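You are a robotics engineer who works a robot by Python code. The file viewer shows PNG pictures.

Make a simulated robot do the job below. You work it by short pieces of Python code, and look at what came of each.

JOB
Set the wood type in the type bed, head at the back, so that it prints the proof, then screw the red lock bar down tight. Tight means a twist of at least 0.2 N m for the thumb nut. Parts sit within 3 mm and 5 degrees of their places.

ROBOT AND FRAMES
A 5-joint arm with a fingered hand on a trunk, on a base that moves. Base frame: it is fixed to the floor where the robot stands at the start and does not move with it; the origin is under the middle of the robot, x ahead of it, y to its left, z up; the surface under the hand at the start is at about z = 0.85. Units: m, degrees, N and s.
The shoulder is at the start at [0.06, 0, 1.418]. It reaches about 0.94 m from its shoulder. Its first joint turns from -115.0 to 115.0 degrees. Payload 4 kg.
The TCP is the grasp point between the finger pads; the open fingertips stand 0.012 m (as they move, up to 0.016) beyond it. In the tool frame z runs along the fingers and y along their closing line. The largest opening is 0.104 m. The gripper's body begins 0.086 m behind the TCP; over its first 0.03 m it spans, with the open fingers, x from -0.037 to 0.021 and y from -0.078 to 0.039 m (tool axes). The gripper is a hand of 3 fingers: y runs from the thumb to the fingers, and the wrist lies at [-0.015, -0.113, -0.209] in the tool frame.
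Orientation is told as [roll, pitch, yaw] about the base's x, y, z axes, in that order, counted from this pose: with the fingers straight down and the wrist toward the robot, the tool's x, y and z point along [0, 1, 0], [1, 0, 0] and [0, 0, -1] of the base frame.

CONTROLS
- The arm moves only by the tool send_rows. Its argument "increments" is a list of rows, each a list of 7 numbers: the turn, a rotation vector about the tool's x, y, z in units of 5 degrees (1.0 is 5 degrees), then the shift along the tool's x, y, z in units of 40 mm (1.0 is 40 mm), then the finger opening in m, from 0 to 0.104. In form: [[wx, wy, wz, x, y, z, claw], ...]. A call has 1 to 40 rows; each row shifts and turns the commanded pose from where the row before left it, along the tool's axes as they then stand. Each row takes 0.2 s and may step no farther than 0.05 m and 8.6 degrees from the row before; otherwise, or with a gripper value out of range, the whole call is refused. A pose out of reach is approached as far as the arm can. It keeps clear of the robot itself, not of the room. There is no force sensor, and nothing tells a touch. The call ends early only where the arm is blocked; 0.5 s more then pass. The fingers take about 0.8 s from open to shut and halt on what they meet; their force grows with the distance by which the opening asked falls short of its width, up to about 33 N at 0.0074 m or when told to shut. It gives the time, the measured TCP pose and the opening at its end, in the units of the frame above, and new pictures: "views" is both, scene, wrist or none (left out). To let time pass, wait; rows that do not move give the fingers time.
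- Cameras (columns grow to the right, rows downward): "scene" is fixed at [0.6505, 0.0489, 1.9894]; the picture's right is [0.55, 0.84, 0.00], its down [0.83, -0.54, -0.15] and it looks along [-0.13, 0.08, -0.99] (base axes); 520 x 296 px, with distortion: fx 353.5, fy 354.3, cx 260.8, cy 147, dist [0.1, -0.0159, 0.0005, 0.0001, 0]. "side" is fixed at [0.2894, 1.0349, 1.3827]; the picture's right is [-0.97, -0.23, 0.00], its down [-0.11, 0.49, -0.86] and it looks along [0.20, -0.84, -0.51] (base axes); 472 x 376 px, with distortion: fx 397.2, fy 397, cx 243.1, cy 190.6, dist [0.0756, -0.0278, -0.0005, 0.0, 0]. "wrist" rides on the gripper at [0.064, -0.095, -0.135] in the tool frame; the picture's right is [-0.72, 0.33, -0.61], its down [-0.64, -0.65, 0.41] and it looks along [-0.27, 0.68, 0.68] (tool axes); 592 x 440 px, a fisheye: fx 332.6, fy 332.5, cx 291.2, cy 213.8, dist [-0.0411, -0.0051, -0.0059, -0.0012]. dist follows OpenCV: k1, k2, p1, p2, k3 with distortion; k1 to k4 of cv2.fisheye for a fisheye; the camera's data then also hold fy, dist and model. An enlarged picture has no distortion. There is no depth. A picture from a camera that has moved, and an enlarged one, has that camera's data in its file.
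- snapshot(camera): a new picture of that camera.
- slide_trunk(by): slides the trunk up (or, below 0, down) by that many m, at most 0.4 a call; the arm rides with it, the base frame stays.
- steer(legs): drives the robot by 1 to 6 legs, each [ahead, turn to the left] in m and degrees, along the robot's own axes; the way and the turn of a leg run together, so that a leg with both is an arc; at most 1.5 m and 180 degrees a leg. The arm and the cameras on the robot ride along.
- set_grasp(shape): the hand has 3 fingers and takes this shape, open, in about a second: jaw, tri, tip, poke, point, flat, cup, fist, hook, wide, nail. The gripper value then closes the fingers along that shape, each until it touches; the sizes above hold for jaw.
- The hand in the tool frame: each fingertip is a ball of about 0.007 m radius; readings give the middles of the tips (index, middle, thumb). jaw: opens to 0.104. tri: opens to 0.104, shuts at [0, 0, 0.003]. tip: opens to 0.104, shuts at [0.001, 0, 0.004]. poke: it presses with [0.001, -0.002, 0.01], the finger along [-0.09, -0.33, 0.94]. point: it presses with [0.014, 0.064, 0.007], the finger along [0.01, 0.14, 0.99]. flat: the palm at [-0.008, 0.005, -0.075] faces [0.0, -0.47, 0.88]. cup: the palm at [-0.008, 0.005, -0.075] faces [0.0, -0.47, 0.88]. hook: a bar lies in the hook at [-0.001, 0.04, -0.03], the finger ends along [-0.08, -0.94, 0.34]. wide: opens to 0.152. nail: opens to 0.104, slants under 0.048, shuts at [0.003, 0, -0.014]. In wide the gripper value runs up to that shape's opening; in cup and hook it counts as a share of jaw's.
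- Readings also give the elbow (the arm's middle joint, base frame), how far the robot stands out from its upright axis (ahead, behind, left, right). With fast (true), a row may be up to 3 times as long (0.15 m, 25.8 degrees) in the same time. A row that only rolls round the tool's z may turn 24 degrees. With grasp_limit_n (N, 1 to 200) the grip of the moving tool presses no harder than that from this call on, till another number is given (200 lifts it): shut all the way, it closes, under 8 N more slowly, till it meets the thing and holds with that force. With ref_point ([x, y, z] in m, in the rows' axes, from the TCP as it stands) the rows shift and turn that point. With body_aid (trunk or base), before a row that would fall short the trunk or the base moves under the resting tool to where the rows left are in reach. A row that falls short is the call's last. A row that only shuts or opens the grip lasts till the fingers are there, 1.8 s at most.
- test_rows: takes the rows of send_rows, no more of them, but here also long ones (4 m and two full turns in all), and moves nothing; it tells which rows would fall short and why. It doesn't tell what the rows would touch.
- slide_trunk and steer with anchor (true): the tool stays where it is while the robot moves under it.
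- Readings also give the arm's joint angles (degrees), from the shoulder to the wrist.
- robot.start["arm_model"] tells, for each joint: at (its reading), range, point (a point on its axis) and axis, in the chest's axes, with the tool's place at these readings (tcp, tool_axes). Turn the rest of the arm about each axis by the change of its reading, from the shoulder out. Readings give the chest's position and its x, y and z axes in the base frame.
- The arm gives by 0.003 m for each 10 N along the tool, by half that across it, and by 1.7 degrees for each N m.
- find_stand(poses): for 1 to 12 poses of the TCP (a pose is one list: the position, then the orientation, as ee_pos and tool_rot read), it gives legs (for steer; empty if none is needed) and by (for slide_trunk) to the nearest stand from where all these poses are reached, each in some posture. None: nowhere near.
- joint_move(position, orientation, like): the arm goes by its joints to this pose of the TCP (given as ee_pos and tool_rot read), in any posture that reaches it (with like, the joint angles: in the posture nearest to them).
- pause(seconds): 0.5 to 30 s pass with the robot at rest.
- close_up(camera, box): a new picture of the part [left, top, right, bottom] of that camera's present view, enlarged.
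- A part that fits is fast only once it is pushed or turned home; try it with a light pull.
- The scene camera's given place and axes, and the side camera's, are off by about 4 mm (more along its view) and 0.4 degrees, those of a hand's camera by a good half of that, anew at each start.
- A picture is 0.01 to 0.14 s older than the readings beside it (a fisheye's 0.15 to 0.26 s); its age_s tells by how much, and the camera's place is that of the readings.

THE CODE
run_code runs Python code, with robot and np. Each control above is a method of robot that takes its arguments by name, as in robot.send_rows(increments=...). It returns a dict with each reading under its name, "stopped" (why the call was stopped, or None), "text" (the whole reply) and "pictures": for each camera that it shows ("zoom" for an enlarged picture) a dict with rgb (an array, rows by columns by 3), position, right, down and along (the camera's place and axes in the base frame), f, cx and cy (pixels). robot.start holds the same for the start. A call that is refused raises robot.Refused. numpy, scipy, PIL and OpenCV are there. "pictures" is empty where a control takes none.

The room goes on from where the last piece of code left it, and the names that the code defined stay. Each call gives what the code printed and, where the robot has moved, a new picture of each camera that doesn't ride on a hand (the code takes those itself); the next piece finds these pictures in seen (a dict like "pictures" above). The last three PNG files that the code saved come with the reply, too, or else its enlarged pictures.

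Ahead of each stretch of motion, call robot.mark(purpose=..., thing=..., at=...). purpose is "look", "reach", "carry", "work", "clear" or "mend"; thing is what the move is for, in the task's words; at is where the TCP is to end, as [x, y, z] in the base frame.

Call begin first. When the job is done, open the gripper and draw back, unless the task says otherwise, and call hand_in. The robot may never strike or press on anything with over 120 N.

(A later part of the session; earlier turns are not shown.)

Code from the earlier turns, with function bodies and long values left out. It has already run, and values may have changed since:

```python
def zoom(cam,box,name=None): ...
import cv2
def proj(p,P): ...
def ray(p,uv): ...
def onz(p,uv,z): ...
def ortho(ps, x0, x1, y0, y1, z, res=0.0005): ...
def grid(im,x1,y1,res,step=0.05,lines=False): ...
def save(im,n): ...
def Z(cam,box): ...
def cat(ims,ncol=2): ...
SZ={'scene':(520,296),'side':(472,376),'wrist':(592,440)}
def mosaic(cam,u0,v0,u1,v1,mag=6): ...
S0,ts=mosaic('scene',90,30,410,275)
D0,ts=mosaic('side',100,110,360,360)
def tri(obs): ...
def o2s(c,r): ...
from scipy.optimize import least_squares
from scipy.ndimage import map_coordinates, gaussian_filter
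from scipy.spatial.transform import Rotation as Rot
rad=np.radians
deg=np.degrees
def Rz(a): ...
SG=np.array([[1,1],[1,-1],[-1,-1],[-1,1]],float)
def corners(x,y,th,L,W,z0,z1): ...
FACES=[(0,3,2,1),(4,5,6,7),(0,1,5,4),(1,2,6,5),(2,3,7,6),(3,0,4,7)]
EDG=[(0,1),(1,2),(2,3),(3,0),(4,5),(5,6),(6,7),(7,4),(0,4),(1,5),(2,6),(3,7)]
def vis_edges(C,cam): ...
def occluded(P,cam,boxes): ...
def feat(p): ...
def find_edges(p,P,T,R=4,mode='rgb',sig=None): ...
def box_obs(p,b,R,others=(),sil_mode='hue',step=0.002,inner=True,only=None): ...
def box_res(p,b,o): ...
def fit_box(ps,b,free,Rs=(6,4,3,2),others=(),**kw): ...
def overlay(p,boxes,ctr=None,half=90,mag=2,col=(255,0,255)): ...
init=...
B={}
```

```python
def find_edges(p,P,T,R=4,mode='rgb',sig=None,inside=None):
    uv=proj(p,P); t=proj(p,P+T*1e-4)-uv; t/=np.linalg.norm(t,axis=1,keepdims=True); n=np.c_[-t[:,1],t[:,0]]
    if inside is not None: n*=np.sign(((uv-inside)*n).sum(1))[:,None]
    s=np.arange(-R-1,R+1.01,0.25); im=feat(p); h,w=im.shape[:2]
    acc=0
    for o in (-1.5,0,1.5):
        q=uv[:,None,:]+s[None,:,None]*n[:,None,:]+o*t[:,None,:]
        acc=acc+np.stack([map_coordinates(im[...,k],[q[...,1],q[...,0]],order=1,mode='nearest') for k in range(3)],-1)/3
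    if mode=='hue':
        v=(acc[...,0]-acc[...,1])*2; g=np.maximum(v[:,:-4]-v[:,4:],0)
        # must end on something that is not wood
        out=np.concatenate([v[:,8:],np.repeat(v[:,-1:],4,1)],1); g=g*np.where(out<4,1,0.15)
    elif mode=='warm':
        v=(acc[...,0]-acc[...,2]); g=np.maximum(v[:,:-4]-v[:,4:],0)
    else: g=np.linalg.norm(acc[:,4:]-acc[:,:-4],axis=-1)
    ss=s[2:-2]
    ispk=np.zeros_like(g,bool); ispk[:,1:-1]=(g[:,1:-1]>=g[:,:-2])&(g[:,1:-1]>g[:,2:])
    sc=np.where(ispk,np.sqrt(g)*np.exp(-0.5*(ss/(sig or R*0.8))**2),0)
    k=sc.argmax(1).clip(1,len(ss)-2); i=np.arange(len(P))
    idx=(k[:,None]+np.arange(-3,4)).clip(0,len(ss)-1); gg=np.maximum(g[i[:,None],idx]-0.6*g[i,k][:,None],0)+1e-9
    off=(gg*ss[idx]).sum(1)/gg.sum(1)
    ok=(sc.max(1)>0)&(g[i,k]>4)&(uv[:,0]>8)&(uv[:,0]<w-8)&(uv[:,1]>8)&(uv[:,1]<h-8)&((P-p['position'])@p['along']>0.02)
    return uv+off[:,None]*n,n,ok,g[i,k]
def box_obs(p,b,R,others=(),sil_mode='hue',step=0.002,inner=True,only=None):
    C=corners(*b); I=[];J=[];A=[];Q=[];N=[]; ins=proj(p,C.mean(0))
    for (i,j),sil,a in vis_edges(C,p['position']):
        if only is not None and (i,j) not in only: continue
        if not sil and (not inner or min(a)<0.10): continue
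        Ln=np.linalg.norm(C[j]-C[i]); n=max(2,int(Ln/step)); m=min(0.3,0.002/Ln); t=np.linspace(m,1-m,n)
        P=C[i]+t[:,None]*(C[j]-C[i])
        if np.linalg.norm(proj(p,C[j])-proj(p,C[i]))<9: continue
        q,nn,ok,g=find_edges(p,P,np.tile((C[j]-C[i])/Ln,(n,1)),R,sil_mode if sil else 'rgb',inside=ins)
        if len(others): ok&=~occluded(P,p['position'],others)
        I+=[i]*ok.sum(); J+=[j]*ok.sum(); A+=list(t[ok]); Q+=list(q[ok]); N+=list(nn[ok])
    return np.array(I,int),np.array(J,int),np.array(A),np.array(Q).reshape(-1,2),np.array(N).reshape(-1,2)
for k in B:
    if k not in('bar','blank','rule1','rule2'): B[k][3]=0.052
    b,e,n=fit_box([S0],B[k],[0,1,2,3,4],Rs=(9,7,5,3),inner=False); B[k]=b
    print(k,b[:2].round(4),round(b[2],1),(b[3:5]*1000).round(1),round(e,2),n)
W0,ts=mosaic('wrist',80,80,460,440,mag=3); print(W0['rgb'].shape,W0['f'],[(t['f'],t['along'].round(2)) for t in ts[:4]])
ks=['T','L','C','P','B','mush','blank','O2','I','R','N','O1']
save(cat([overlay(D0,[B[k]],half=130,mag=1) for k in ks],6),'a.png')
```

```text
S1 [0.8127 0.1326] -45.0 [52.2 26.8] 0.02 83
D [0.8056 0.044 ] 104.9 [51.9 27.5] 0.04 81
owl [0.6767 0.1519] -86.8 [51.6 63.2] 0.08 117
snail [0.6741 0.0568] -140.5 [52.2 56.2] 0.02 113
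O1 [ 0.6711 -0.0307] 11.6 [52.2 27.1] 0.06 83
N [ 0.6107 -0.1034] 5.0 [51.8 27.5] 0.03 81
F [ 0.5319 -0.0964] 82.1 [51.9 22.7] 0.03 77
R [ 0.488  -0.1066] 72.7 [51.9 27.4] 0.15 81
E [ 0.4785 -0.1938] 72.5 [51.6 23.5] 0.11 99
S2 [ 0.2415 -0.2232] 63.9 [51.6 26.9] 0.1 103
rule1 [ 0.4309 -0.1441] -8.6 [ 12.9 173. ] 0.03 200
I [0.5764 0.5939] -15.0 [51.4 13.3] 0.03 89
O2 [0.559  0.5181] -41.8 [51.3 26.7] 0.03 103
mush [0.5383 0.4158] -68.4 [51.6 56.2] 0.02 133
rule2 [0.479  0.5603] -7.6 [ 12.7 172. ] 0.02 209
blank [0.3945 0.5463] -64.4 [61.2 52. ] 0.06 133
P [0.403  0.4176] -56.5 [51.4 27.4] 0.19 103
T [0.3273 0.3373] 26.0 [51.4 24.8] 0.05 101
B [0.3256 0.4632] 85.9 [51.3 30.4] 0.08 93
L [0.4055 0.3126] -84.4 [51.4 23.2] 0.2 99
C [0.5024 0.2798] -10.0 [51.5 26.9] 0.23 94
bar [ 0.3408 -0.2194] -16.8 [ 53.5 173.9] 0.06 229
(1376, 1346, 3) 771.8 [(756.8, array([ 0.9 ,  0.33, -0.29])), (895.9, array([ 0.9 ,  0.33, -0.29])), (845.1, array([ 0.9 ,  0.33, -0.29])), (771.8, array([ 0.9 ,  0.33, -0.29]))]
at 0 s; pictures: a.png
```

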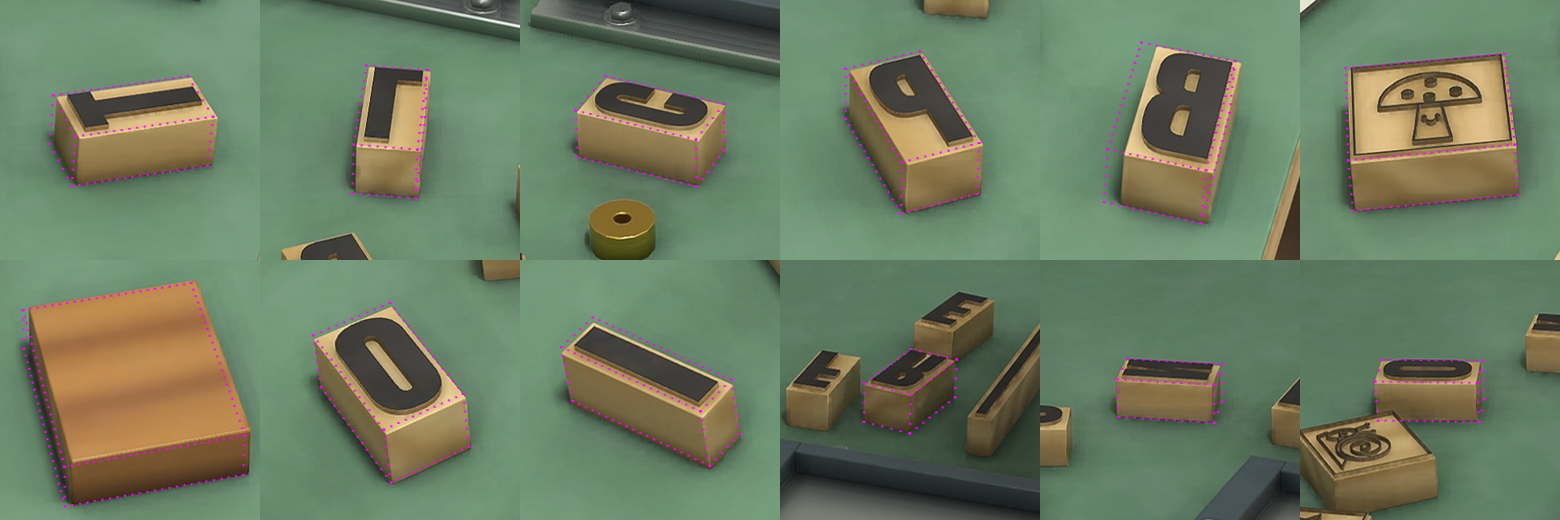

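```python
def corr(p,c):
    # c: shift (mm, camera axes), turn (deg, camera axes)
    A=np.array([p['right'],p['down'],p['along']]).T
    U,_,Vt=np.linalg.svd(A); A=U@Vt
    A2=A@Rot.from_rotvec(rad(c[3:6])).as_matrix()
    q=dict(p); q['position']=p['position']+A@np.array(c[:3])/1000; q['right'],q['down'],q['along']=A2.T
    return q
B['B'][[0,3,4]]=[0.3240,0.0516,0.0274]
raw={'scene':S0,'side':D0,'wrist':W0}
for p in raw.values(): feat(p)
CC={k:np.zeros(6) for k in raw}
prior={'scene':np.array([3,3,5,.3,.3,.3]),'side':np.array([3,3,5,.3,.3,.3]),'wrist':np.array([1.8,1.8,3,.2,.2,.2])}
use={'scene':[k for k in B],'side':['T','L','C','P','B','mush','blank','O2','I','R','N','O1','rule2','rule1','F','E','snail'],'wrist':['T','L','C','P','B','mush','blank','O2','rule2']}
keys=list(B); G=np.array([0.844,0.0215,0.0515,0.016,0.009])  # table, body, L, blank h, bar h
def unpack(v):
    cc={k:v[6*i:6*i+6] for i,k in enumerate(raw)}; g=v[18:23]/1000; bb={}
    for i,k in enumerate(keys):
        x,y,th,L,W=v[23+5*i:28+5*i]; h={'blank':g[3],'bar':g[4]}.get(k,g[1])
        if k not in('bar','blank','rule1','rule2'): L=g[2]*1000
        bb[k]=np.array([x/1000,y/1000,th,L/1000,W/1000,g[0],g[0]+h])
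    return cc,g,bb
v=np.concatenate([np.zeros(18),G*1000]+[B[k][:5]*[1000,1000,1,1000,1000] for k in keys])
for R in (10,7,5,3,2.5):
    cc,g,bb=unpack(v); cams={k:corr(raw[k],cc[k]) for k in raw}
    obs={(c,k):box_obs(cams[c],bb[k],R,[bb[j] for j in keys if j!=k],inner=(R<6 and c=='side'),step=0.003) for c in use for k in use[c]}
    v0=v.copy()
    def f(v):
        cc,g,bb=unpack(v); cams={k:corr(raw[k],cc[k]) for k in raw}
        return np.concatenate([box_res(cams[c],bb[k],o) for (c,k),o in obs.items()]+[cc[k]/prior[k]*0.5 for k in raw]+[(v-v0)*0.01])
    r=least_squares(f,v,loss='soft_l1',f_scale=max(0.3,R/8),max_nfev=25); v=r.x
    print(R,np.median(np.abs(r.fun)),v[:23].round(2))
cc,g,bb=unpack(v); cams={k:corr(raw[k],cc[k]) for k in raw}
for k in keys: print(k,bb[k][:2].round(4),round(bb[k][2],1),(bb[k][3:5]*1000).round(2),[round(float(np.median(np.abs(box_res(cams[c],bb[k],obs[c,k])))),2) for c in use if (c,k) in obs])
save(cat([overlay(cams['side'],[bb[k]],half=100,mag=1.3) for k in ['T','B','mush','blank','I','R']]+[overlay(cams['wrist'],[bb[k]],half=80,mag=1.625) for k in ['T','L','C','P','B','mush']],6),'a.png')
```

```text
10 0.17929009739259288 [-4.390e+00 -1.900e-01  2.300e-01  0.000e+00  2.100e-01 -1.800e-01
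 -1.350e+00  6.660e+00  6.700e-01  1.000e-01  1.100e-01 -1.000e-01
  1.250e+00 -1.270e+00  2.300e-01 -9.300e-01 -9.200e-01 -4.500e-01
  8.391e+02  2.126e+01  5.188e+01  1.768e+01  1.210e+01]
7 0.19081787120357652 [-2.310e+00 -2.010e+00 -2.050e+00  3.000e-02  2.100e-01 -2.200e-01
 -1.380e+00 -3.100e-01  2.800e-01  1.000e-01  7.000e-02 -1.100e-01
 -2.400e-01  1.900e-01  1.760e+00 -2.600e-01 -4.600e-01 -3.000e-02
  8.485e+02  2.106e+01  5.158e+01  1.775e+01  8.500e+00]
5 0.17501182997399012 [-1.7800e+00 -3.9800e+00 -2.8300e+00 -6.0000e-02  2.1000e-01 -2.2000e-01
 -1.9500e+00 -2.2900e+00  3.8000e-01  9.0000e-02  7.0000e-02 -1.1000e-01
 -7.1000e-01  6.2000e-01  2.3500e+00 -4.0000e-02 -2.6000e-01  3.0000e-02
  8.5091e+02  2.0760e+01  5.1590e+01  1.7380e+01  8.4200e+00]
3 0.18341146538127903 [-1.5400e+00 -3.2000e+00 -2.4800e+00 -1.0000e-02  2.0000e-01 -2.3000e-01
 -1.4800e+00 -2.3700e+00  4.3000e-01  1.0000e-01  5.0000e-02 -9.0000e-02
 -6.9000e-01  4.2000e-01  2.2100e+00 -3.0000e-02 -2.5000e-01  2.0000e-02
  8.5122e+02  2.0690e+01  5.1590e+01  1.7340e+01  8.1900e+00]
2.5 0.18424861084686645 [-1.4000e+00 -2.6600e+00 -2.3400e+00  2.0000e-02  1.9000e-01 -2.3000e-01
 -1.2200e+00 -2.3800e+00  4.6000e-01  1.0000e-01  4.0000e-02 -8.0000e-02
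 -6.7000e-01  3.4000e-01  2.1200e+00 -3.0000e-02 -2.5000e-01  2.0000e-02
  8.5131e+02  2.0670e+01  5.1590e+01  1.7330e+01  8.0400e+00]
S1 [0.8113 0.1369] -44.8 [51.59 26.85] [0.1]
D [0.8046 0.0486] 105.1 [51.59 27.56] [0.07]
owl [0.6757 0.1557] -86.6 [51.59 62.96] [0.1]
snail [0.6734 0.0609] -140.3 [51.59 56.18] [0.28, 0.25]
O1 [ 0.6707 -0.0263] 11.8 [51.59 27.3 ] [0.19, 0.27]
N [ 0.6109 -0.0989] 5.2 [51.59 27.71] [0.08, 0.22]
F [ 0.5324 -0.0922] 82.6 [51.59 23.05] [0.25, 0.17]
R [ 0.4886 -0.1025] 73.1 [51.59 27.26] [0.22, 0.12]
E [ 0.4795 -0.1893] 72.7 [51.59 23.47] [0.08, 0.15]
S2 [ 0.2438 -0.2193] 63.9 [51.59 26.93] [0.19]
rule1 [ 0.4318 -0.1401] -8.3 [ 12.87 172.34] [0.2, 0.15]
I [0.5741 0.5966] -15.0 [51.59 13.75] [0.19, 0.2]
O2 [0.557  0.5208] -41.5 [51.59 26.89] [0.19, 0.15, 0.08]
mush [0.5368 0.4185] -68.1 [51.59 55.72] [0.27, 0.22, 0.21]
rule2 [0.477  0.5627] -7.3 [ 12.78 172.16] [0.22, 0.13, 0.24]
blank [0.393  0.5476] -64.1 [60.21 51.4 ] [0.24, 0.18, 0.18]
P [0.4019 0.4196] -56.4 [51.59 27.11] [0.24, 0.13, 0.2]
T [0.3267 0.3393] 26.5 [51.59 25.  ] [0.23, 0.2, 0.22]
B [0.3228 0.4649] 86.1 [51.59 27.35] [0.21, 0.16, 0.27]
L [0.4047 0.315 ] -84.3 [51.59 23.44] [0.18, 0.16, 0.25]
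C [0.5015 0.2826] -9.5 [51.59 27.12] [0.23, 0.2, 0.22]
bar [ 0.3427 -0.2151] -16.5 [ 53.37 173.18] [0.06]
at 0 s; pictures: a.png
```

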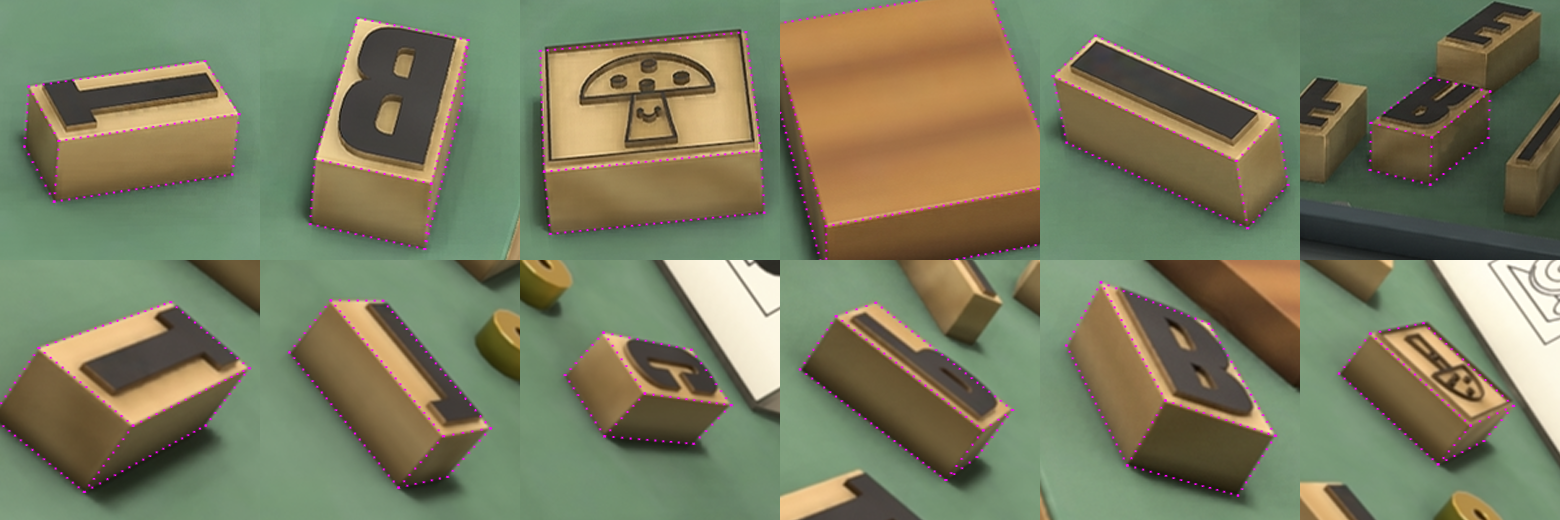

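```python
B=bb; ZT=g[0]; HB=g[1]; C0=cams; CC=cc
S,Dd=cams['scene'],cams['side']
def TT(s,d):
    X,e=tri([(S,s),(Dd,d)]); return X
pts={'plate hl':((1173,763),(645,517)),'plate fl':((961,330),(1262,637)),'plate fr':((565,511),(1368,371)),'head l':((1135,768),(673,469)),'head r':((803,927),(836,284)),
'l foot out':((973,437),(1126,549)),'l foot in':((956,444),(1133,538)),'r foot out':((644,588),(1232,346)),'r foot in':((662,580),(1227,355)),'studL':((870,404),(1245,507)),'studR':((687,491),(1297,391)),'nutL':((1309,498),(736,719))}
for k,(s,d) in pts.items(): print(k,TT(s,d).round(4))
def dirv(a): return np.array([np.cos(rad(a)),np.sin(rad(a)),0.])
pl=np.array([0.429,0.100,-7.3,0.266,0.238,ZT,ZT+0.006])
pl,e,n=fit_box([S,Dd],pl,[0,1,2,3,4,6],Rs=(8,5,3,2),sil_mode='rgb'); print('plate',pl.round(4),e)
ZB=pl[6]
def mid(a,b): return (TT(*pts[a])+TT(*pts[b]))/2
u=dirv(pl[2]); w=dirv(pl[2]+90)
c=mid('head l','head r')-u*0.010; hd=np.array([c[0],c[1],pl[2],0.020,0.196,ZB,ZB+0.013])
c=mid('l foot out','l foot in')+u*0.09; rl=np.array([c[0],c[1],pl[2],0.18,0.011,ZB,ZB+0.013])
c=mid('r foot out','r foot in')+u*0.09; rr=np.array([c[0],c[1],pl[2],0.18,0.011,ZB,ZB+0.013])
hd,e,n=fit_box([S,Dd],hd,[0,1,2,3,4,6],Rs=(5,3,2),sil_mode='rgb',others=[rl,rr]); print('head',hd.round(4),e)
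rl,e,n=fit_box([S,Dd],rl,[0,1,2,3,4,6],Rs=(4,3,2),sil_mode='rgb'); print('left',rl.round(4),e)
rr,e,n=fit_box([S,Dd],rr,[0,1,2,3,4,6],Rs=(4,3,2),sil_mode='rgb'); print('right',rr.round(4),e)
print('inner',(np.r_[rl[:2]-rr[:2],0]@w-(rl[4]+rr[4])/2))
save(cat([overlay(S,[pl,hd,rl,rr],half=330,mag=1.2),overlay(Dd,[pl,hd,rl,rr],half=380,mag=1.04)],2),'a.png')
```

```text
plate hl [0.5771 0.201  0.8556]
plate fl [0.3121 0.2357 0.8575]
plate fr [ 0.2818 -0.0016  0.8583]
head l [0.5697 0.181  0.8691]
head r [ 0.5446 -0.0119  0.8702]
l foot out [0.3707 0.2062 0.872 ]
l foot in [0.369  0.1964 0.8716]
r foot out [0.3456 0.0128 0.8714]
r foot in [0.347  0.0231 0.8716]
studL [0.3261 0.1687 0.8762]
studR [0.313  0.06   0.8756]
nutL [0.4967 0.3429 0.8628]
plate [ 0.4289  0.1001 -7.2466  0.2675  0.2403  0.8513  0.8578] 0.20315633105625058
head [ 0.5479  0.0854 -7.3429  0.0197  0.1964  0.8578  0.8705] 0.11069321360140384
left [ 0.459   0.1907 -7.2662  0.1818  0.0097  0.8578  0.8715] 0.17283806274306238
right [ 4.3570e-01  6.3000e-03 -7.1176e+00  1.8180e-01  1.1600e-02  8.5780e-01
  8.7040e-01] 0.39124325160316975
inner 0.1751972615224929
at 0 s; pictures: a.png
```

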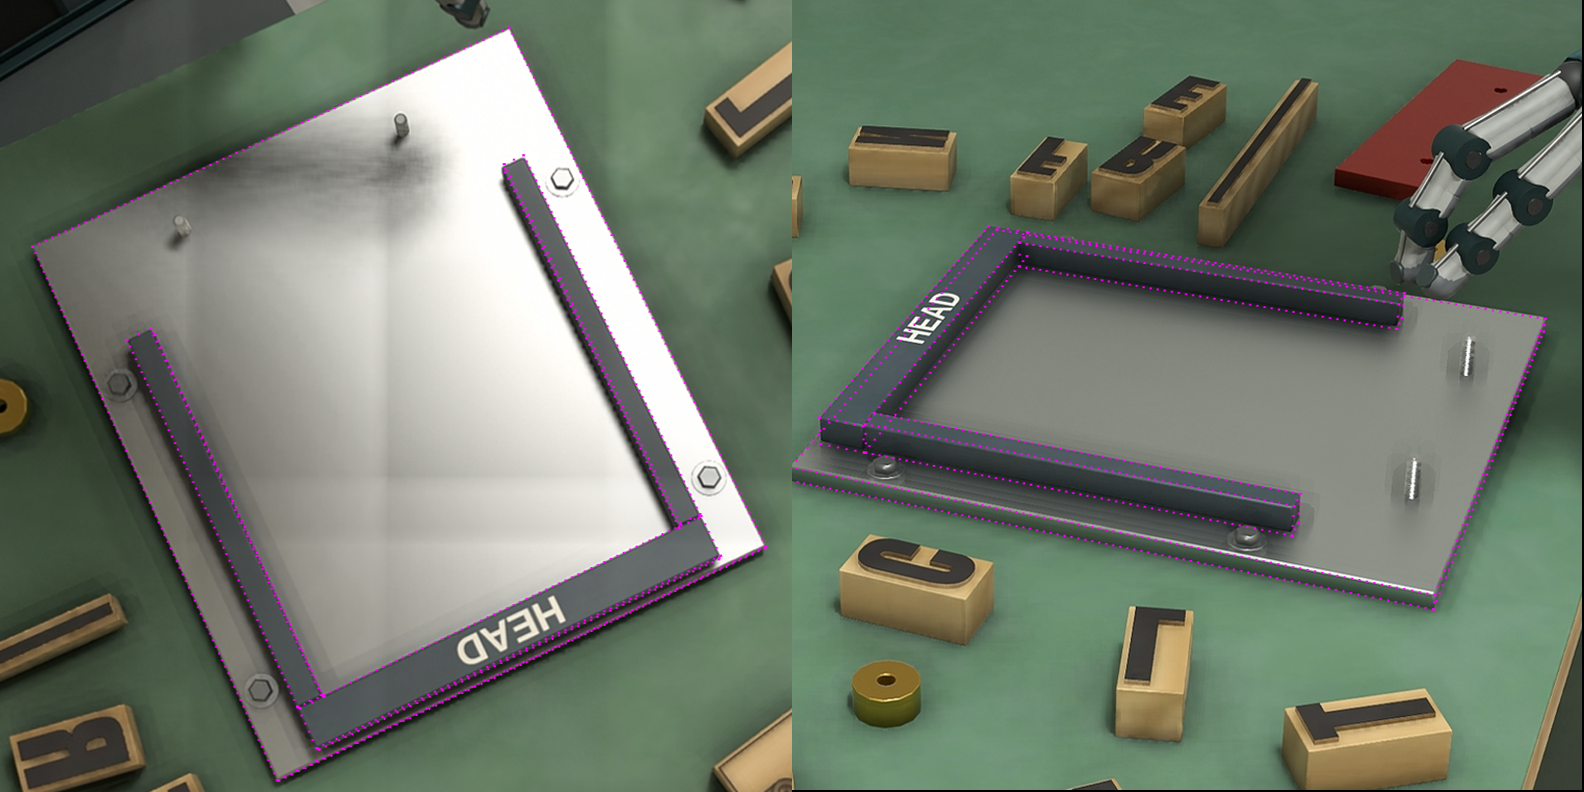

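```python
BA=-7.3; BU=dirv(BA); BW=dirv(BA+90); ZB=0.8576
BO=np.array([hd[0],hd[1],0])-BU*0.00985
def bed(s,l,z=0): return BO-BU*s/1000+BW*l/1000+[0,0,z]
def tobed(P): d=np.r_[P[0],P[1],0]-BO; return np.array([-d@BU,d@BW])*1000
def face(p,b,z=None,res=0.0002,m=0.002):
    xs=np.arange(b[3]/2+m,-b[3]/2-m,-res); ys=np.arange(b[4]/2+m,-b[4]/2-m,-res)
    X,Y=np.meshgrid(xs,ys,indexing='ij'); P=X[...,None]*dirv(b[2])+Y[...,None]*dirv(b[2]+90)+[b[0],b[1],z or b[6]+0.002]
    uv=proj(p,P).astype(np.float32); return cv2.remap(p['rgb'],uv[...,0],uv[...,1],cv2.INTER_CUBIC)
ks=['owl','P','O1','N','D','S1','T','O2','R','I','E','S2','snail','mush']
fs=[face(S,B[k])[:,::-1] for k in ks]
h=min(f.shape[0] for f in fs)
row=np.hstack([f[:h] for f in fs[:12]]); 
PR,_=mosaic('side',0,90,200,295); PR=corr(PR,CC['side'])
save(PR['rgb'],'b.png'); save(np.vstack([row,np.hstack([f[:h][::-1,::-1] for f in fs[:12]])]),'a.png'); save(np.hstack([f[:h] for f in fs[12:]]),'c.png')
```

```text
at 0 s; pictures: b.png, a.png, c.png
```

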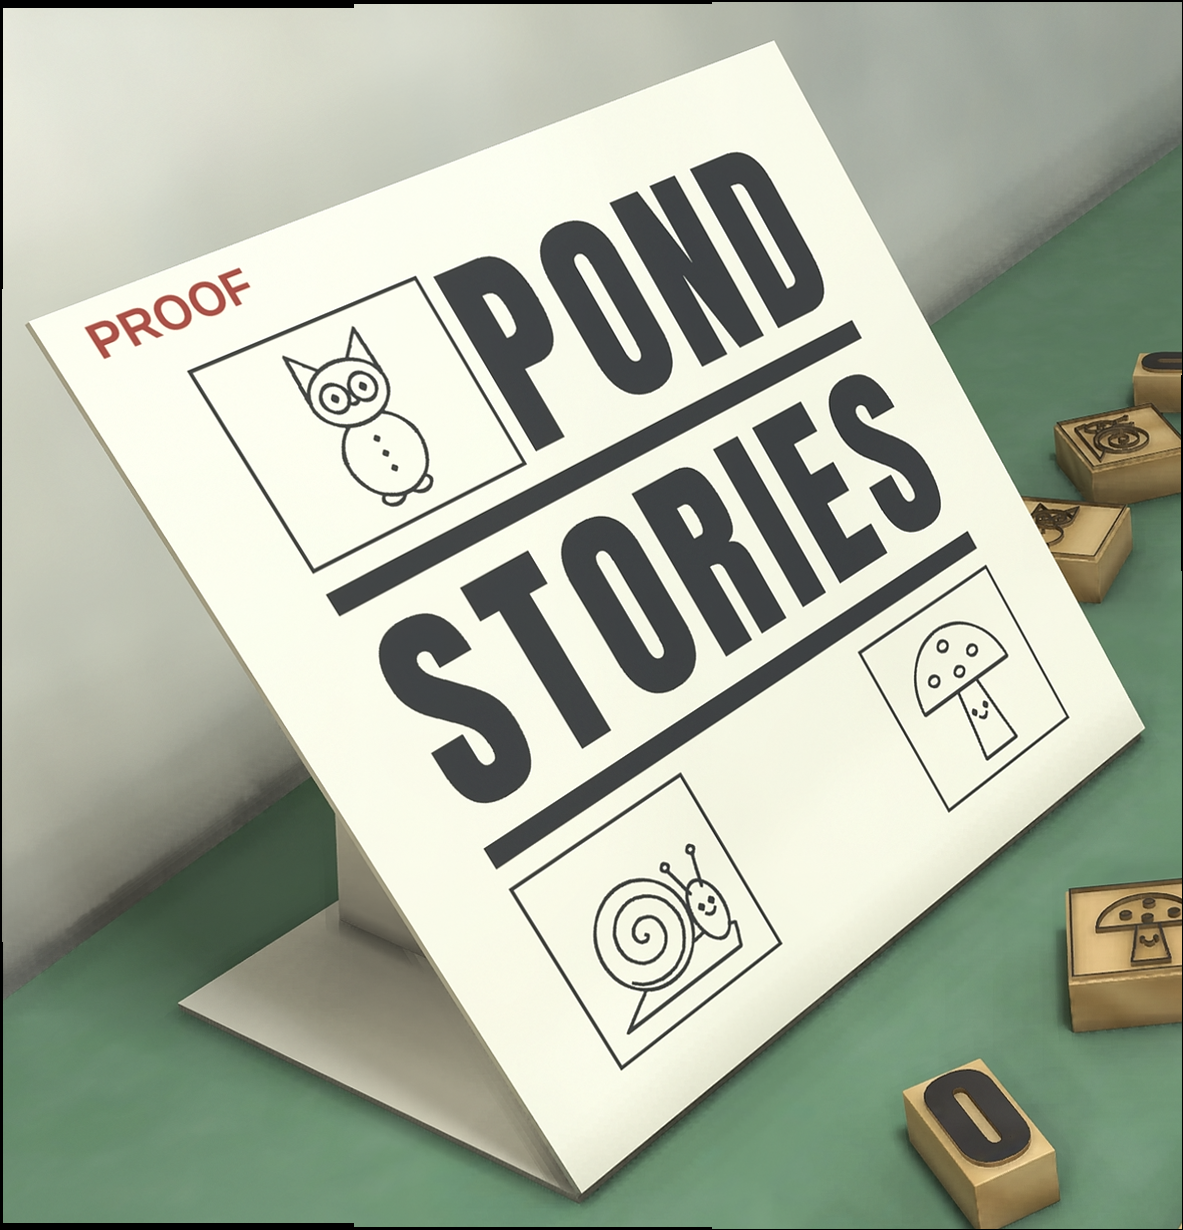

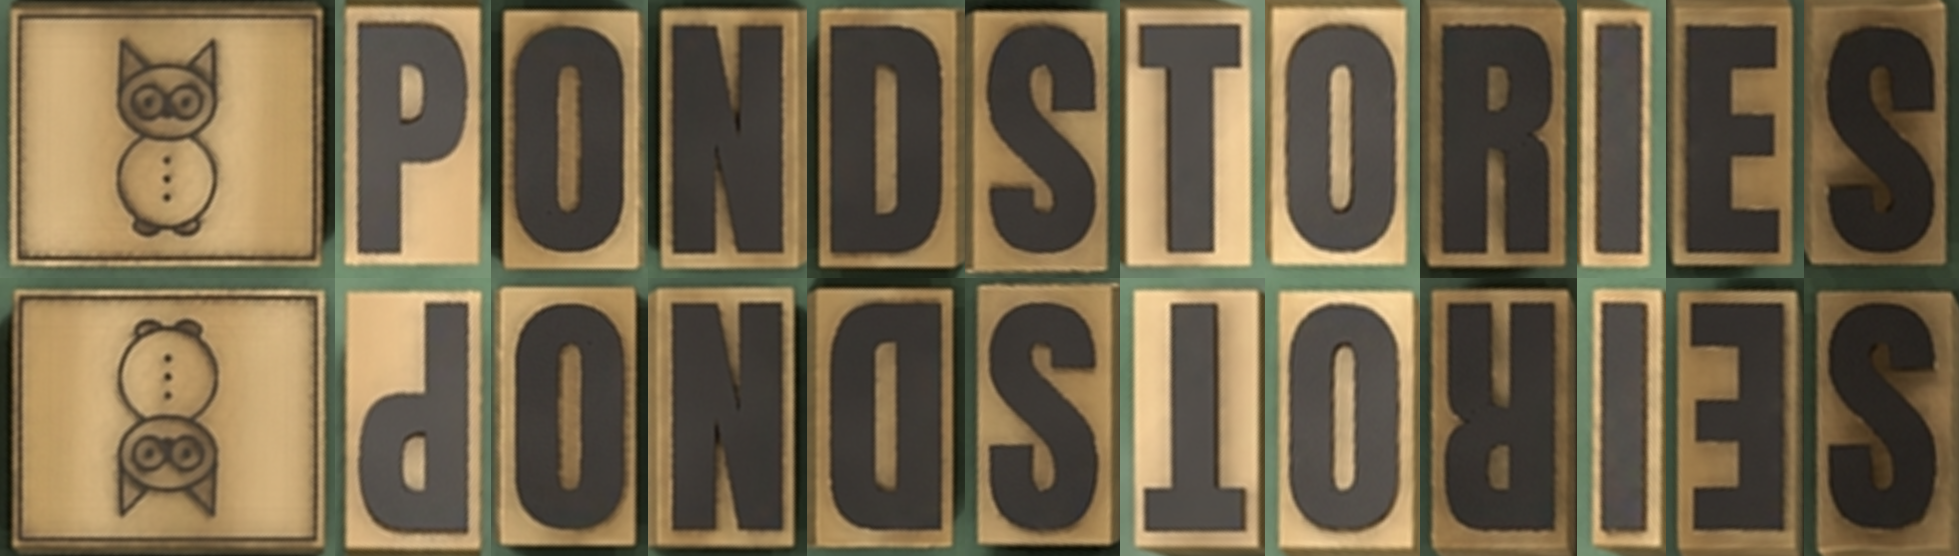

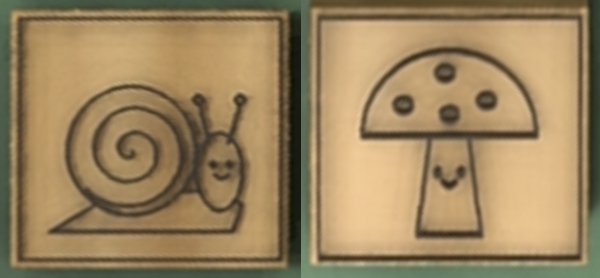

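```python
src=np.float32([[29,319],[774,41],[1144,729],[581,1193]])
# aspect from the plane's geometry
d=ray(PR,src); Pb=onz(PR,src[2:],ZT+0.002); wv=Pb[0]-Pb[1]
A=np.c_[d[1],-d[0]]; t=np.linalg.lstsq(A,wv,rcond=None)[0]; Pt=PR['position']+d[:2]*t[::-1,None]
PROOF=np.vstack([Pt,Pb]); print(PROOF.round(3)); wd=np.linalg.norm(wv); ht=np.linalg.norm(Pt[0]-Pb[1]); print(wd,ht)
k=4000; H=cv2.getPerspectiveTransform(src,np.float32([[0,0],[wd*k,0],[wd*k,ht*k],[0,ht*k]]))
PF=cv2.warpPerspective(PR['rgb'],H,(int(wd*k),int(ht*k)),flags=cv2.INTER_CUBIC); save(PF,'a.png')
```

```text
[[0.817 0.519 1.113]
 [0.734 0.232 1.113]
 [0.59  0.274 0.853]
 [0.673 0.561 0.853]]
0.29893252197277126 0.3002692592753308
at 0 s; pictures: a.png
```

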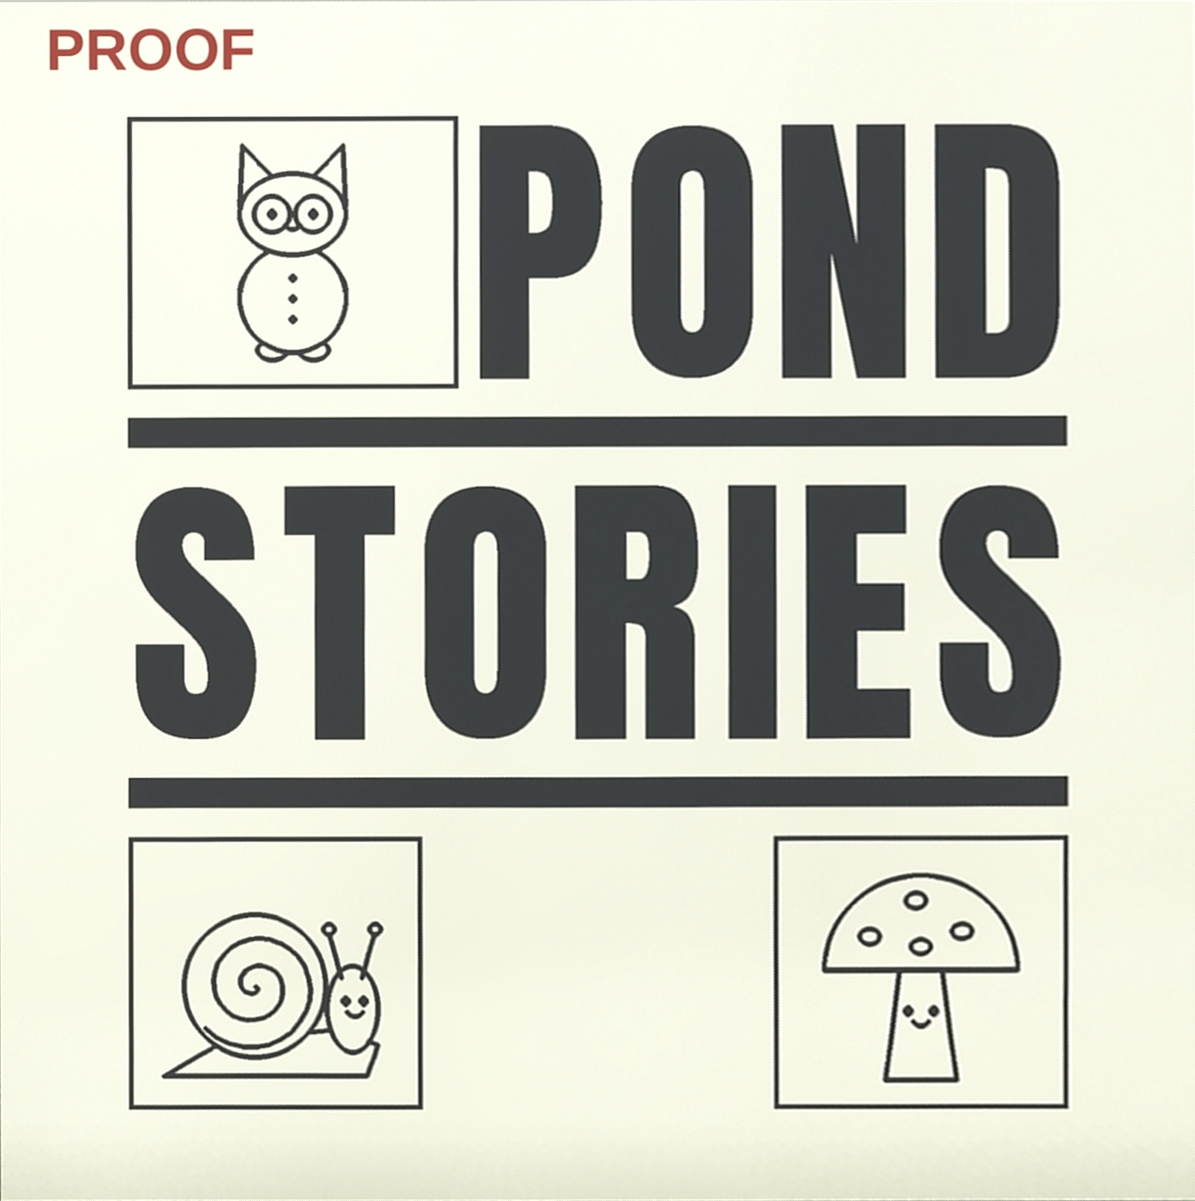

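```python
g_=cv2.cvtColor(PF,cv2.COLOR_RGB2GRAY); n_,lab,st,ce=cv2.connectedComponentsWithStats((g_<150).astype(np.uint8))
gl=[i for i in range(1,n_) if 245<st[i,3]<262 and st[i,2]<140]; gl.sort(key=lambda i:(st[i,1]>400,st[i,0]))
names=['P','O1','N','D','S1','T','O2','R','I','E','S2']
print([(n,round(st[i,0]+st[i,2]/2,1),int(st[i,2])) for n,i in zip(names,gl)])
for n,i in zip(names,gl):
    if n not in('O1','N','S1','S2','O2'): continue
    x,y,w_,h_=st[i,:4]; t=np.clip((230-g_[y-6:y+h_+6,x-6:x+w_+6].astype(np.float32))/160,0,1)
    f=face(S,B[n],res=0.00018,m=0)[:,::-1].astype(np.float32); f=np.clip(1-(f[...,0]-f[...,2])/50,0,1); out=[]
    for ff in (f,f[::-1,::-1].copy()):
        tt=cv2.GaussianBlur(t,(0,0),1.5); M=np.float32([[1,0,(ff.shape[1]-t.shape[1])/2],[0,1,(ff.shape[0]-t.shape[0])/2]])
        out.append(round(cv2.findTransformECC(tt,ff,M,cv2.MOTION_AFFINE)[0],4))
    print(n,out)
B['S1'][2]+=180; B['S2'][2]-=180; B['blank'][2]+=90; B['blank'][[3,4]]=B['blank'][[4,3]]
am=robot.start['arm_model']; TA=np.array(am['tool_axes']).T; U,_,Vt=np.linalg.svd(TA); TA=U@Vt
pt=np.array(am['point']); ax=np.array(am['axis'])
AX=TA.T@ax[6]; AX/=np.linalg.norm(AX); DW=TA.T@(np.array(am['tcp'])-pt[5]); L1=np.linalg.norm(pt[3]-pt[1]); L2=np.linalg.norm(pt[5]-pt[3])
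print(AX,DW,L1,L2,deg(np.arctan2(pt[3,1]-pt[1,1],pt[3,0]-pt[1,0])),deg(np.arccos(ax[6,2])),sum(am['at'][1:6]))
R0=np.array([[0,1,0],[1,0,0],[0,0,-1.]]).T
def rpy2R(r): return Rot.from_euler('xyz',r,degrees=True).as_matrix()@R0
def R2rpy(R): return Rot.from_matrix(R@R0.T).as_euler('xyz',degrees=True)
print(rpy2R(robot.start['tool_rot']).T.round(3))
for rows in ([[0,0,0,0.1,0,0,0.1]],[[0,0,0,0.5,0,0,0.1]],[[0,0,0,1,0,0,0.1]],[[0,0,0.2,0,0,0,0.1]],[[0,0,0.6,0,0,0,0.1]],[[0,0,1.5,0,0,0,0.1]]):
    print(rows,robot.test_rows(increments=rows)['text'])
```

```text
[('P', np.float64(541.0), 122), ('O1', np.float64(692.0), 122), ('N', np.float64(843.5), 125), ('D', np.float64(997.5), 125), ('S1', np.float64(196.0), 120), ('T', np.float64(339.5), 111), ('O2', np.float64(485.5), 121), ('R', np.float64(636.5), 123), ('I', np.float64(752.5), 49), ('E', np.float64(858.5), 105), ('S2', np.float64(1000.0), 122)]
O1 [0.9855, 0.9835]
N [0.9691, 0.9779]
S1 [0.7782, 0.9891]
O2 [0.9797, 0.9787]
S2 [0.804, 0.9775]
[9.70492098e-07 6.01816572e-01 7.98634343e-01] [0.01517025 0.11345817 0.20923938] 0.34140177211022205 0.35662985012474774 36.75629765507516 114.76515935508138 114.76999999999998
[[-0.577  0.815  0.052]
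 [ 0.734  0.489  0.471]
 [ 0.358  0.31  -0.881]]
[[0, 0, 0, 0.1, 0, 0, 0.1]] every row is in reach
fingertips at the last pose, as now bent (base frame): [[0.316, 0.222, 0.981], [0.327, 0.209, 0.98], [0.233, 0.159, 0.926]]
[[0, 0, 0, 0.5, 0, 0, 0.1]] would fall short: row 1 (row 1: joint 4 at its end (1 is at the shoulder); short by 0.019 m and 0.0 degrees; no clear posture reaches the last pose from here; it does with the tool turned by [-17.0, 24.0, 2.0] degrees about the base axes; with body_aid the robot looks for a place from which the rows are in reach)
fingertips at the last pose, as now bent (base frame): [[0.307, 0.235, 0.982], [0.317, 0.222, 0.98], [0.224, 0.172, 0.927]]
[[0, 0, 0, 1, 0, 0, 0.1]] would fall short: row 1 (row 1: joint 4 at its end (1 is at the shoulder); short by 0.039 m and 0.0 degrees; no clear posture reaches the last pose from here; with body_aid the robot looks for a place from which the rows are in reach)
fingertips at the last pose, as now bent (base frame): [[0.295, 0.251, 0.983], [0.306, 0.238, 0.981], [0.212, 0.189, 0.928]]
[[0, 0, 0.2, 0, 0, 0, 0.1]] every row is in reach
fingertips at the last pose, as now bent (base frame): [[0.319, 0.218, 0.981], [0.329, 0.204, 0.979], [0.235, 0.157, 0.926]]
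[[0, 0, 0.6, 0, 0, 0, 0.1]] every row is in reach
fingertips at the last pose, as now bent (base frame): [[0.32, 0.216, 0.981], [0.33, 0.203, 0.979], [0.234, 0.159, 0.926]]
[[0, 0, 1.5, 0, 0, 0, 0.1]] would fall short: row 1 (row 1: joint 4 at its end (1 is at the shoulder); short by 0.001 m and 7.0 degrees; no clear posture reaches the last pose from here; with body_aid the robot looks for a place from which the rows are in reach)
fingertips at the last pose, as now bent (base frame): [[0.323, 0.212, 0.98], [0.332, 0.198, 0.978], [0.231, 0.162, 0.927]]
at 0 s; pictures: scene, side
```

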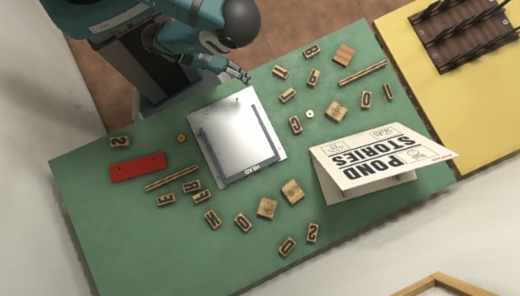

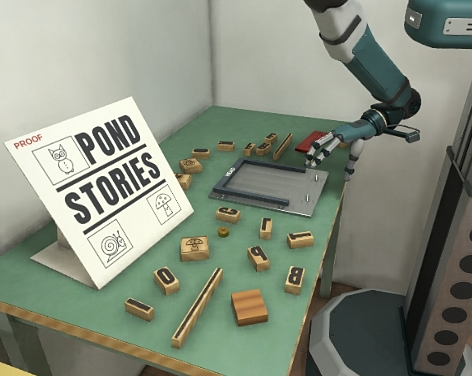

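```python
from scipy.optimize import brentq
ST={}
def upd(r):
    ST['r']=r; ST['p']=np.array(r['ee_pos']); ST['R']=rpy2R(r['tool_rot']); ST['w']=r['width']; ST['q']=np.array(r['joint angles'])
    ca=np.array(r['chest axes']); ST['head']=deg(np.arctan2(ca[0,1],ca[0,0])); ST['chest']=np.array(r['chest position']); ST['sh']=ST['chest']+0.06*ca[0]
    ST['tips']=np.array(r['fingertips']); ST['t']=r['time_s']
upd(robot.start)
def wrap(a): return (a+180)%360-180
def Rof(yaw,beta,t):
    # beta>0: fingers lower than thumb; t: turn about the closing line
    return Rz(yaw)@Rot.from_euler('y',beta,degrees=True).as_matrix()@R0@Rot.from_euler('y',t,degrees=True).as_matrix()
def ybt(R):
    y=R[:,1]; yaw=deg(np.arctan2(y[1],y[0])); beta=-deg(np.arcsin(y[2])); M=Rof(yaw,beta,0).T@R
    return yaw,beta,deg(np.arctan2(M[0,2],M[0,0]))
def offplane(p,R,sh):
    W=p-R@DW-sh; a=R@AX; return (W[0]*a[1]-W[1]*a[0])/np.hypot(W[0],W[1])
def pose(P,yaw,beta=0,ref=(0,0,0),sh=None):
    sh=ST['sh'] if sh is None else sh; P=np.array(P,float); ref=np.array(ref,float)
    def f(t): R=Rof(yaw,beta,t); return offplane(P-R@ref,R,sh)
    t=brentq(f,-62,62); R=Rof(yaw,beta,t); return P-R@ref,R
def pose_t(P,t=0,beta=0,ref=(0,0,0),sh=None,flip=False):
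    sh=ST['sh'] if sh is None else sh; P=np.array(P,float); ref=np.array(ref,float); a0=deg(np.arctan2(*(P-sh)[1::-1]))+180*flip
    def f(y): R=Rof(y,beta,t); return offplane(P-R@ref,R,sh)
    y=brentq(f,a0-75,a0+75); R=Rof(y,beta,t); return P-R@ref,R
def Rarm(A,Sg,q7):
    a=np.array([np.sin(rad(Sg)),0,np.cos(rad(Sg))])
    Rn=Rof(0,Sg-(180-deg(np.arctan2(AX[1],AX[2]))),0)
    return Rz(A)@Rot.from_rotvec(a*rad(q7)).as_matrix()@Rn
def arm_par(p,R,sh=None):
    sh=ST['sh'] if sh is None else sh
    W=p-R@DW-sh; A=deg(np.arctan2(W[1],W[0])); a=Rz(-A)@R@AX; Sg=deg(np.arctan2(a[0],a[2]))%360
    M=Rarm(A,Sg,0).T@R; q7=deg(Rot.from_matrix(M).as_rotvec()@AX); return A,Sg,q7
def pose_sq(P,Sg,q7,ref=(0,0,0),sh=None):
    sh=ST['sh'] if sh is None else sh; P=np.array(P,float); ref=np.array(ref,float)
    lat=(Rarm(0,Sg,q7)@(DW+ref))[1]; d=P-sh; A=deg(np.arctan2(d[1],d[0])-np.arcsin(lat/np.hypot(d[0],d[1])))
    R=Rarm(A,Sg,q7); return P-R@ref,R
def joints(p,R,sh=None,head=None):
    sh=ST['sh'] if sh is None else sh; head=ST['head'] if head is None else head
    A,Sg,q7=arm_par(p,R,sh); W=p-R@DW-sh; r=np.hypot(W[0],W[1]); d=np.hypot(r,W[2])
    c=(d*d-L1*L1-L2*L2)/(2*L1*L2)
    if c>1: return np.array([wrap(head-A),np.nan,np.nan,np.nan,q7])
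    q4=deg(np.arccos(c)); q2=deg(np.arctan2(r,W[2]))-deg(np.arctan2(L2*np.sin(rad(q4)),L1+L2*np.cos(rad(q4))))
    return np.array([wrap(head-A),q2,q4,Sg-q2-q4,q7])
print(joints(ST['p'],ST['R']),ST['q'],offplane(ST['p'],ST['R'],ST['sh']))
def mkrows(seq,p0,R0_):
    rows=[]; p,R=p0,R0_
    for (p2,R2,w) in seq:
        rows.append([float(x) for x in np.r_[deg(Rot.from_matrix(R.T@R2).as_rotvec())/5,R.T@(p2-p)/0.04,w]]); p,R=p2,R2
    return rows
def line_sq(a,b,n,w=0.1):
    A0,S0_,q0=arm_par(*a); A1,S1_,q1=arm_par(*b); out=[]
    da=a[0]-ST['sh']; db=b[0]-ST['sh']; ca=np.r_[np.hypot(*da[:2]),np.arctan2(da[1],da[0]),da[2]]; cb=np.r_[np.hypot(*db[:2]),np.arctan2(db[1],db[0]),db[2]]
    for s in np.linspace(0,1,n+1)[1:]:
        c=ca+s*(cb-ca); P=ST['sh']+[c[0]*np.cos(c[1]),c[0]*np.sin(c[1]),c[2]]
        out.append(pose_sq(P,S0_+s*(S1_-S0_),q0+s*(q1-q0))+(w,))
    return out
cur=(ST['p'],ST['R'])
for az,r_,z in [(-90,0.35,1.06),(-110,0.35,1.06),(-105,0.5,1.06),(-90,0.78,1.06),(-90,0.28,1.06),(-90,0.3,1.15)]:
    tgt=pose_t(ST['sh']*[1,1,0]+r_*dirv(az)+[0,0,z]); m=pose_t([0.42,0.1,1.06])
    rows=mkrows(line_sq(cur,m,8)+line_sq(m,tgt,28),*cur); print(az,r_,joints(*tgt).round(1),robot.test_rows(increments=rows)['text'][:260])
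for x in (0.15,0.2,0.25,0.3,0.4): print(x,robot.test_rows(increments=[[0,0,0,x,0,0,0.1]])['text'][:150].split('\n')[0])
for x in (0.7,0.8,1,1.2): print(x,robot.test_rows(increments=[[0,0,x,0,0,0,0.1]])['text'][:150].split('\n')[0])
```

```text
[ -36.36293466  102.72548314  121.14926547 -109.05280935    3.16652554] [ -36.8   96.6    0.   133.4    0.  -115.2    3.4] 0.005203164559519892
-90 0.35 [ 92.5  52.8 132.9 -42.8   0. ] every row is in reach
fingertips at the last pose, as now bent (base frame): [[0.063, -0.408, 1.056], [0.046, -0.409, 1.055], [0.062, -0.291, 1.057]]
-110 0.35 [112.5  52.8 132.9 -42.8   0. ] every row is in reach
fingertips at the last pose, as now bent (base frame): [[-0.076, -0.385, 1.056], [-0.092, -0.379, 1.055], [-0.037, -0.274, 1.057]]
-105 0.5 [106.7  55.7 107.3 -20.    0. ] every row is in reach
fingertips at the last pose, as now bent (base frame): [[-0.08, -0.54, 1.056], [-0.097, -0.536, 1.055], [-0.053, -0.426, 1.057]]
-90 0.78 [91.1 90.3 24.  28.7  0. ] every row is in reach
fingertips at the last pose, as now bent (base frame): [[0.065, -0.838, 1.056], [0.048, -0.839, 1.055], [0.061, -0.721, 1.057]]
-90 0.28 [ 93.1  56.7 142.8 -56.5   0. ] would fall short: row 19, 20, 21, 23, 24, 25, 26, 28, 29, 30, 32, 34, 35, 36 (row 19: joint 3 at its end (1 is at the shoulder); short by 0.011 m and 2.0 degrees; the last pose is in reach with the trunk moved by -0.8 m; with body_aid the robot looks for a pla
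-90 0.3 [ 92.9  29.4 147.6 -34.    0. ] would fall short: row 17, 18, 19, 20, 21, 22, 24, 25, 26, 28, 29, 30, 32, 33, 34, 35, 36 (row 17: joint 3 at its end (1 is at the shoulder); short by 0.025 m and 4.0 degrees; the last pose is in reach with the trunk moved by -0.65 m; with body_aid the robot lo
0.15 would fall short: row 1 (row 1: joint 4 at its end (1 is at the shoulder); short by 0.004 m and 0.0 degrees; no clear posture reaches the last pose fr
0.2 would fall short: row 1 (row 1: joint 4 at its end (1 is at the shoulder); short by 0.006 m and 0.0 degrees; no clear posture reaches the last pose fr
0.25 would fall short: row 1 (row 1: joint 4 at its end (1 is at the shoulder); short by 0.009 m and 0.0 degrees; no clear posture reaches the last pose fr
0.3 would fall short: row 1 (row 1: joint 4 at its end (1 is at the shoulder); short by 0.01 m and 0.0 degrees; no clear posture reaches the last pose fro
0.4 would fall short: row 1 (row 1: joint 4 at its end (1 is at the shoulder); short by 0.014 m and 0.0 degrees; no clear posture reaches the last pose fr
0.7 every row is in reach
0.8 would fall short: row 1 (row 1: joint 4 at its end (1 is at the shoulder); short by 0.001 m and 3.0 degrees; no clear posture reaches the last pose fr
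1 would fall short: row 1 (row 1: joint 4 at its end (1 is at the shoulder); short by 0.001 m and 4.0 degrees; no clear posture reaches the last pose fr
1.2 would fall short: row 1 (row 1: joint 4 at its end (1 is at the shoulder); short by 0.001 m and 5.0 degrees; no clear posture reaches the last pose fr
at 0 s; pictures: scene, side
```

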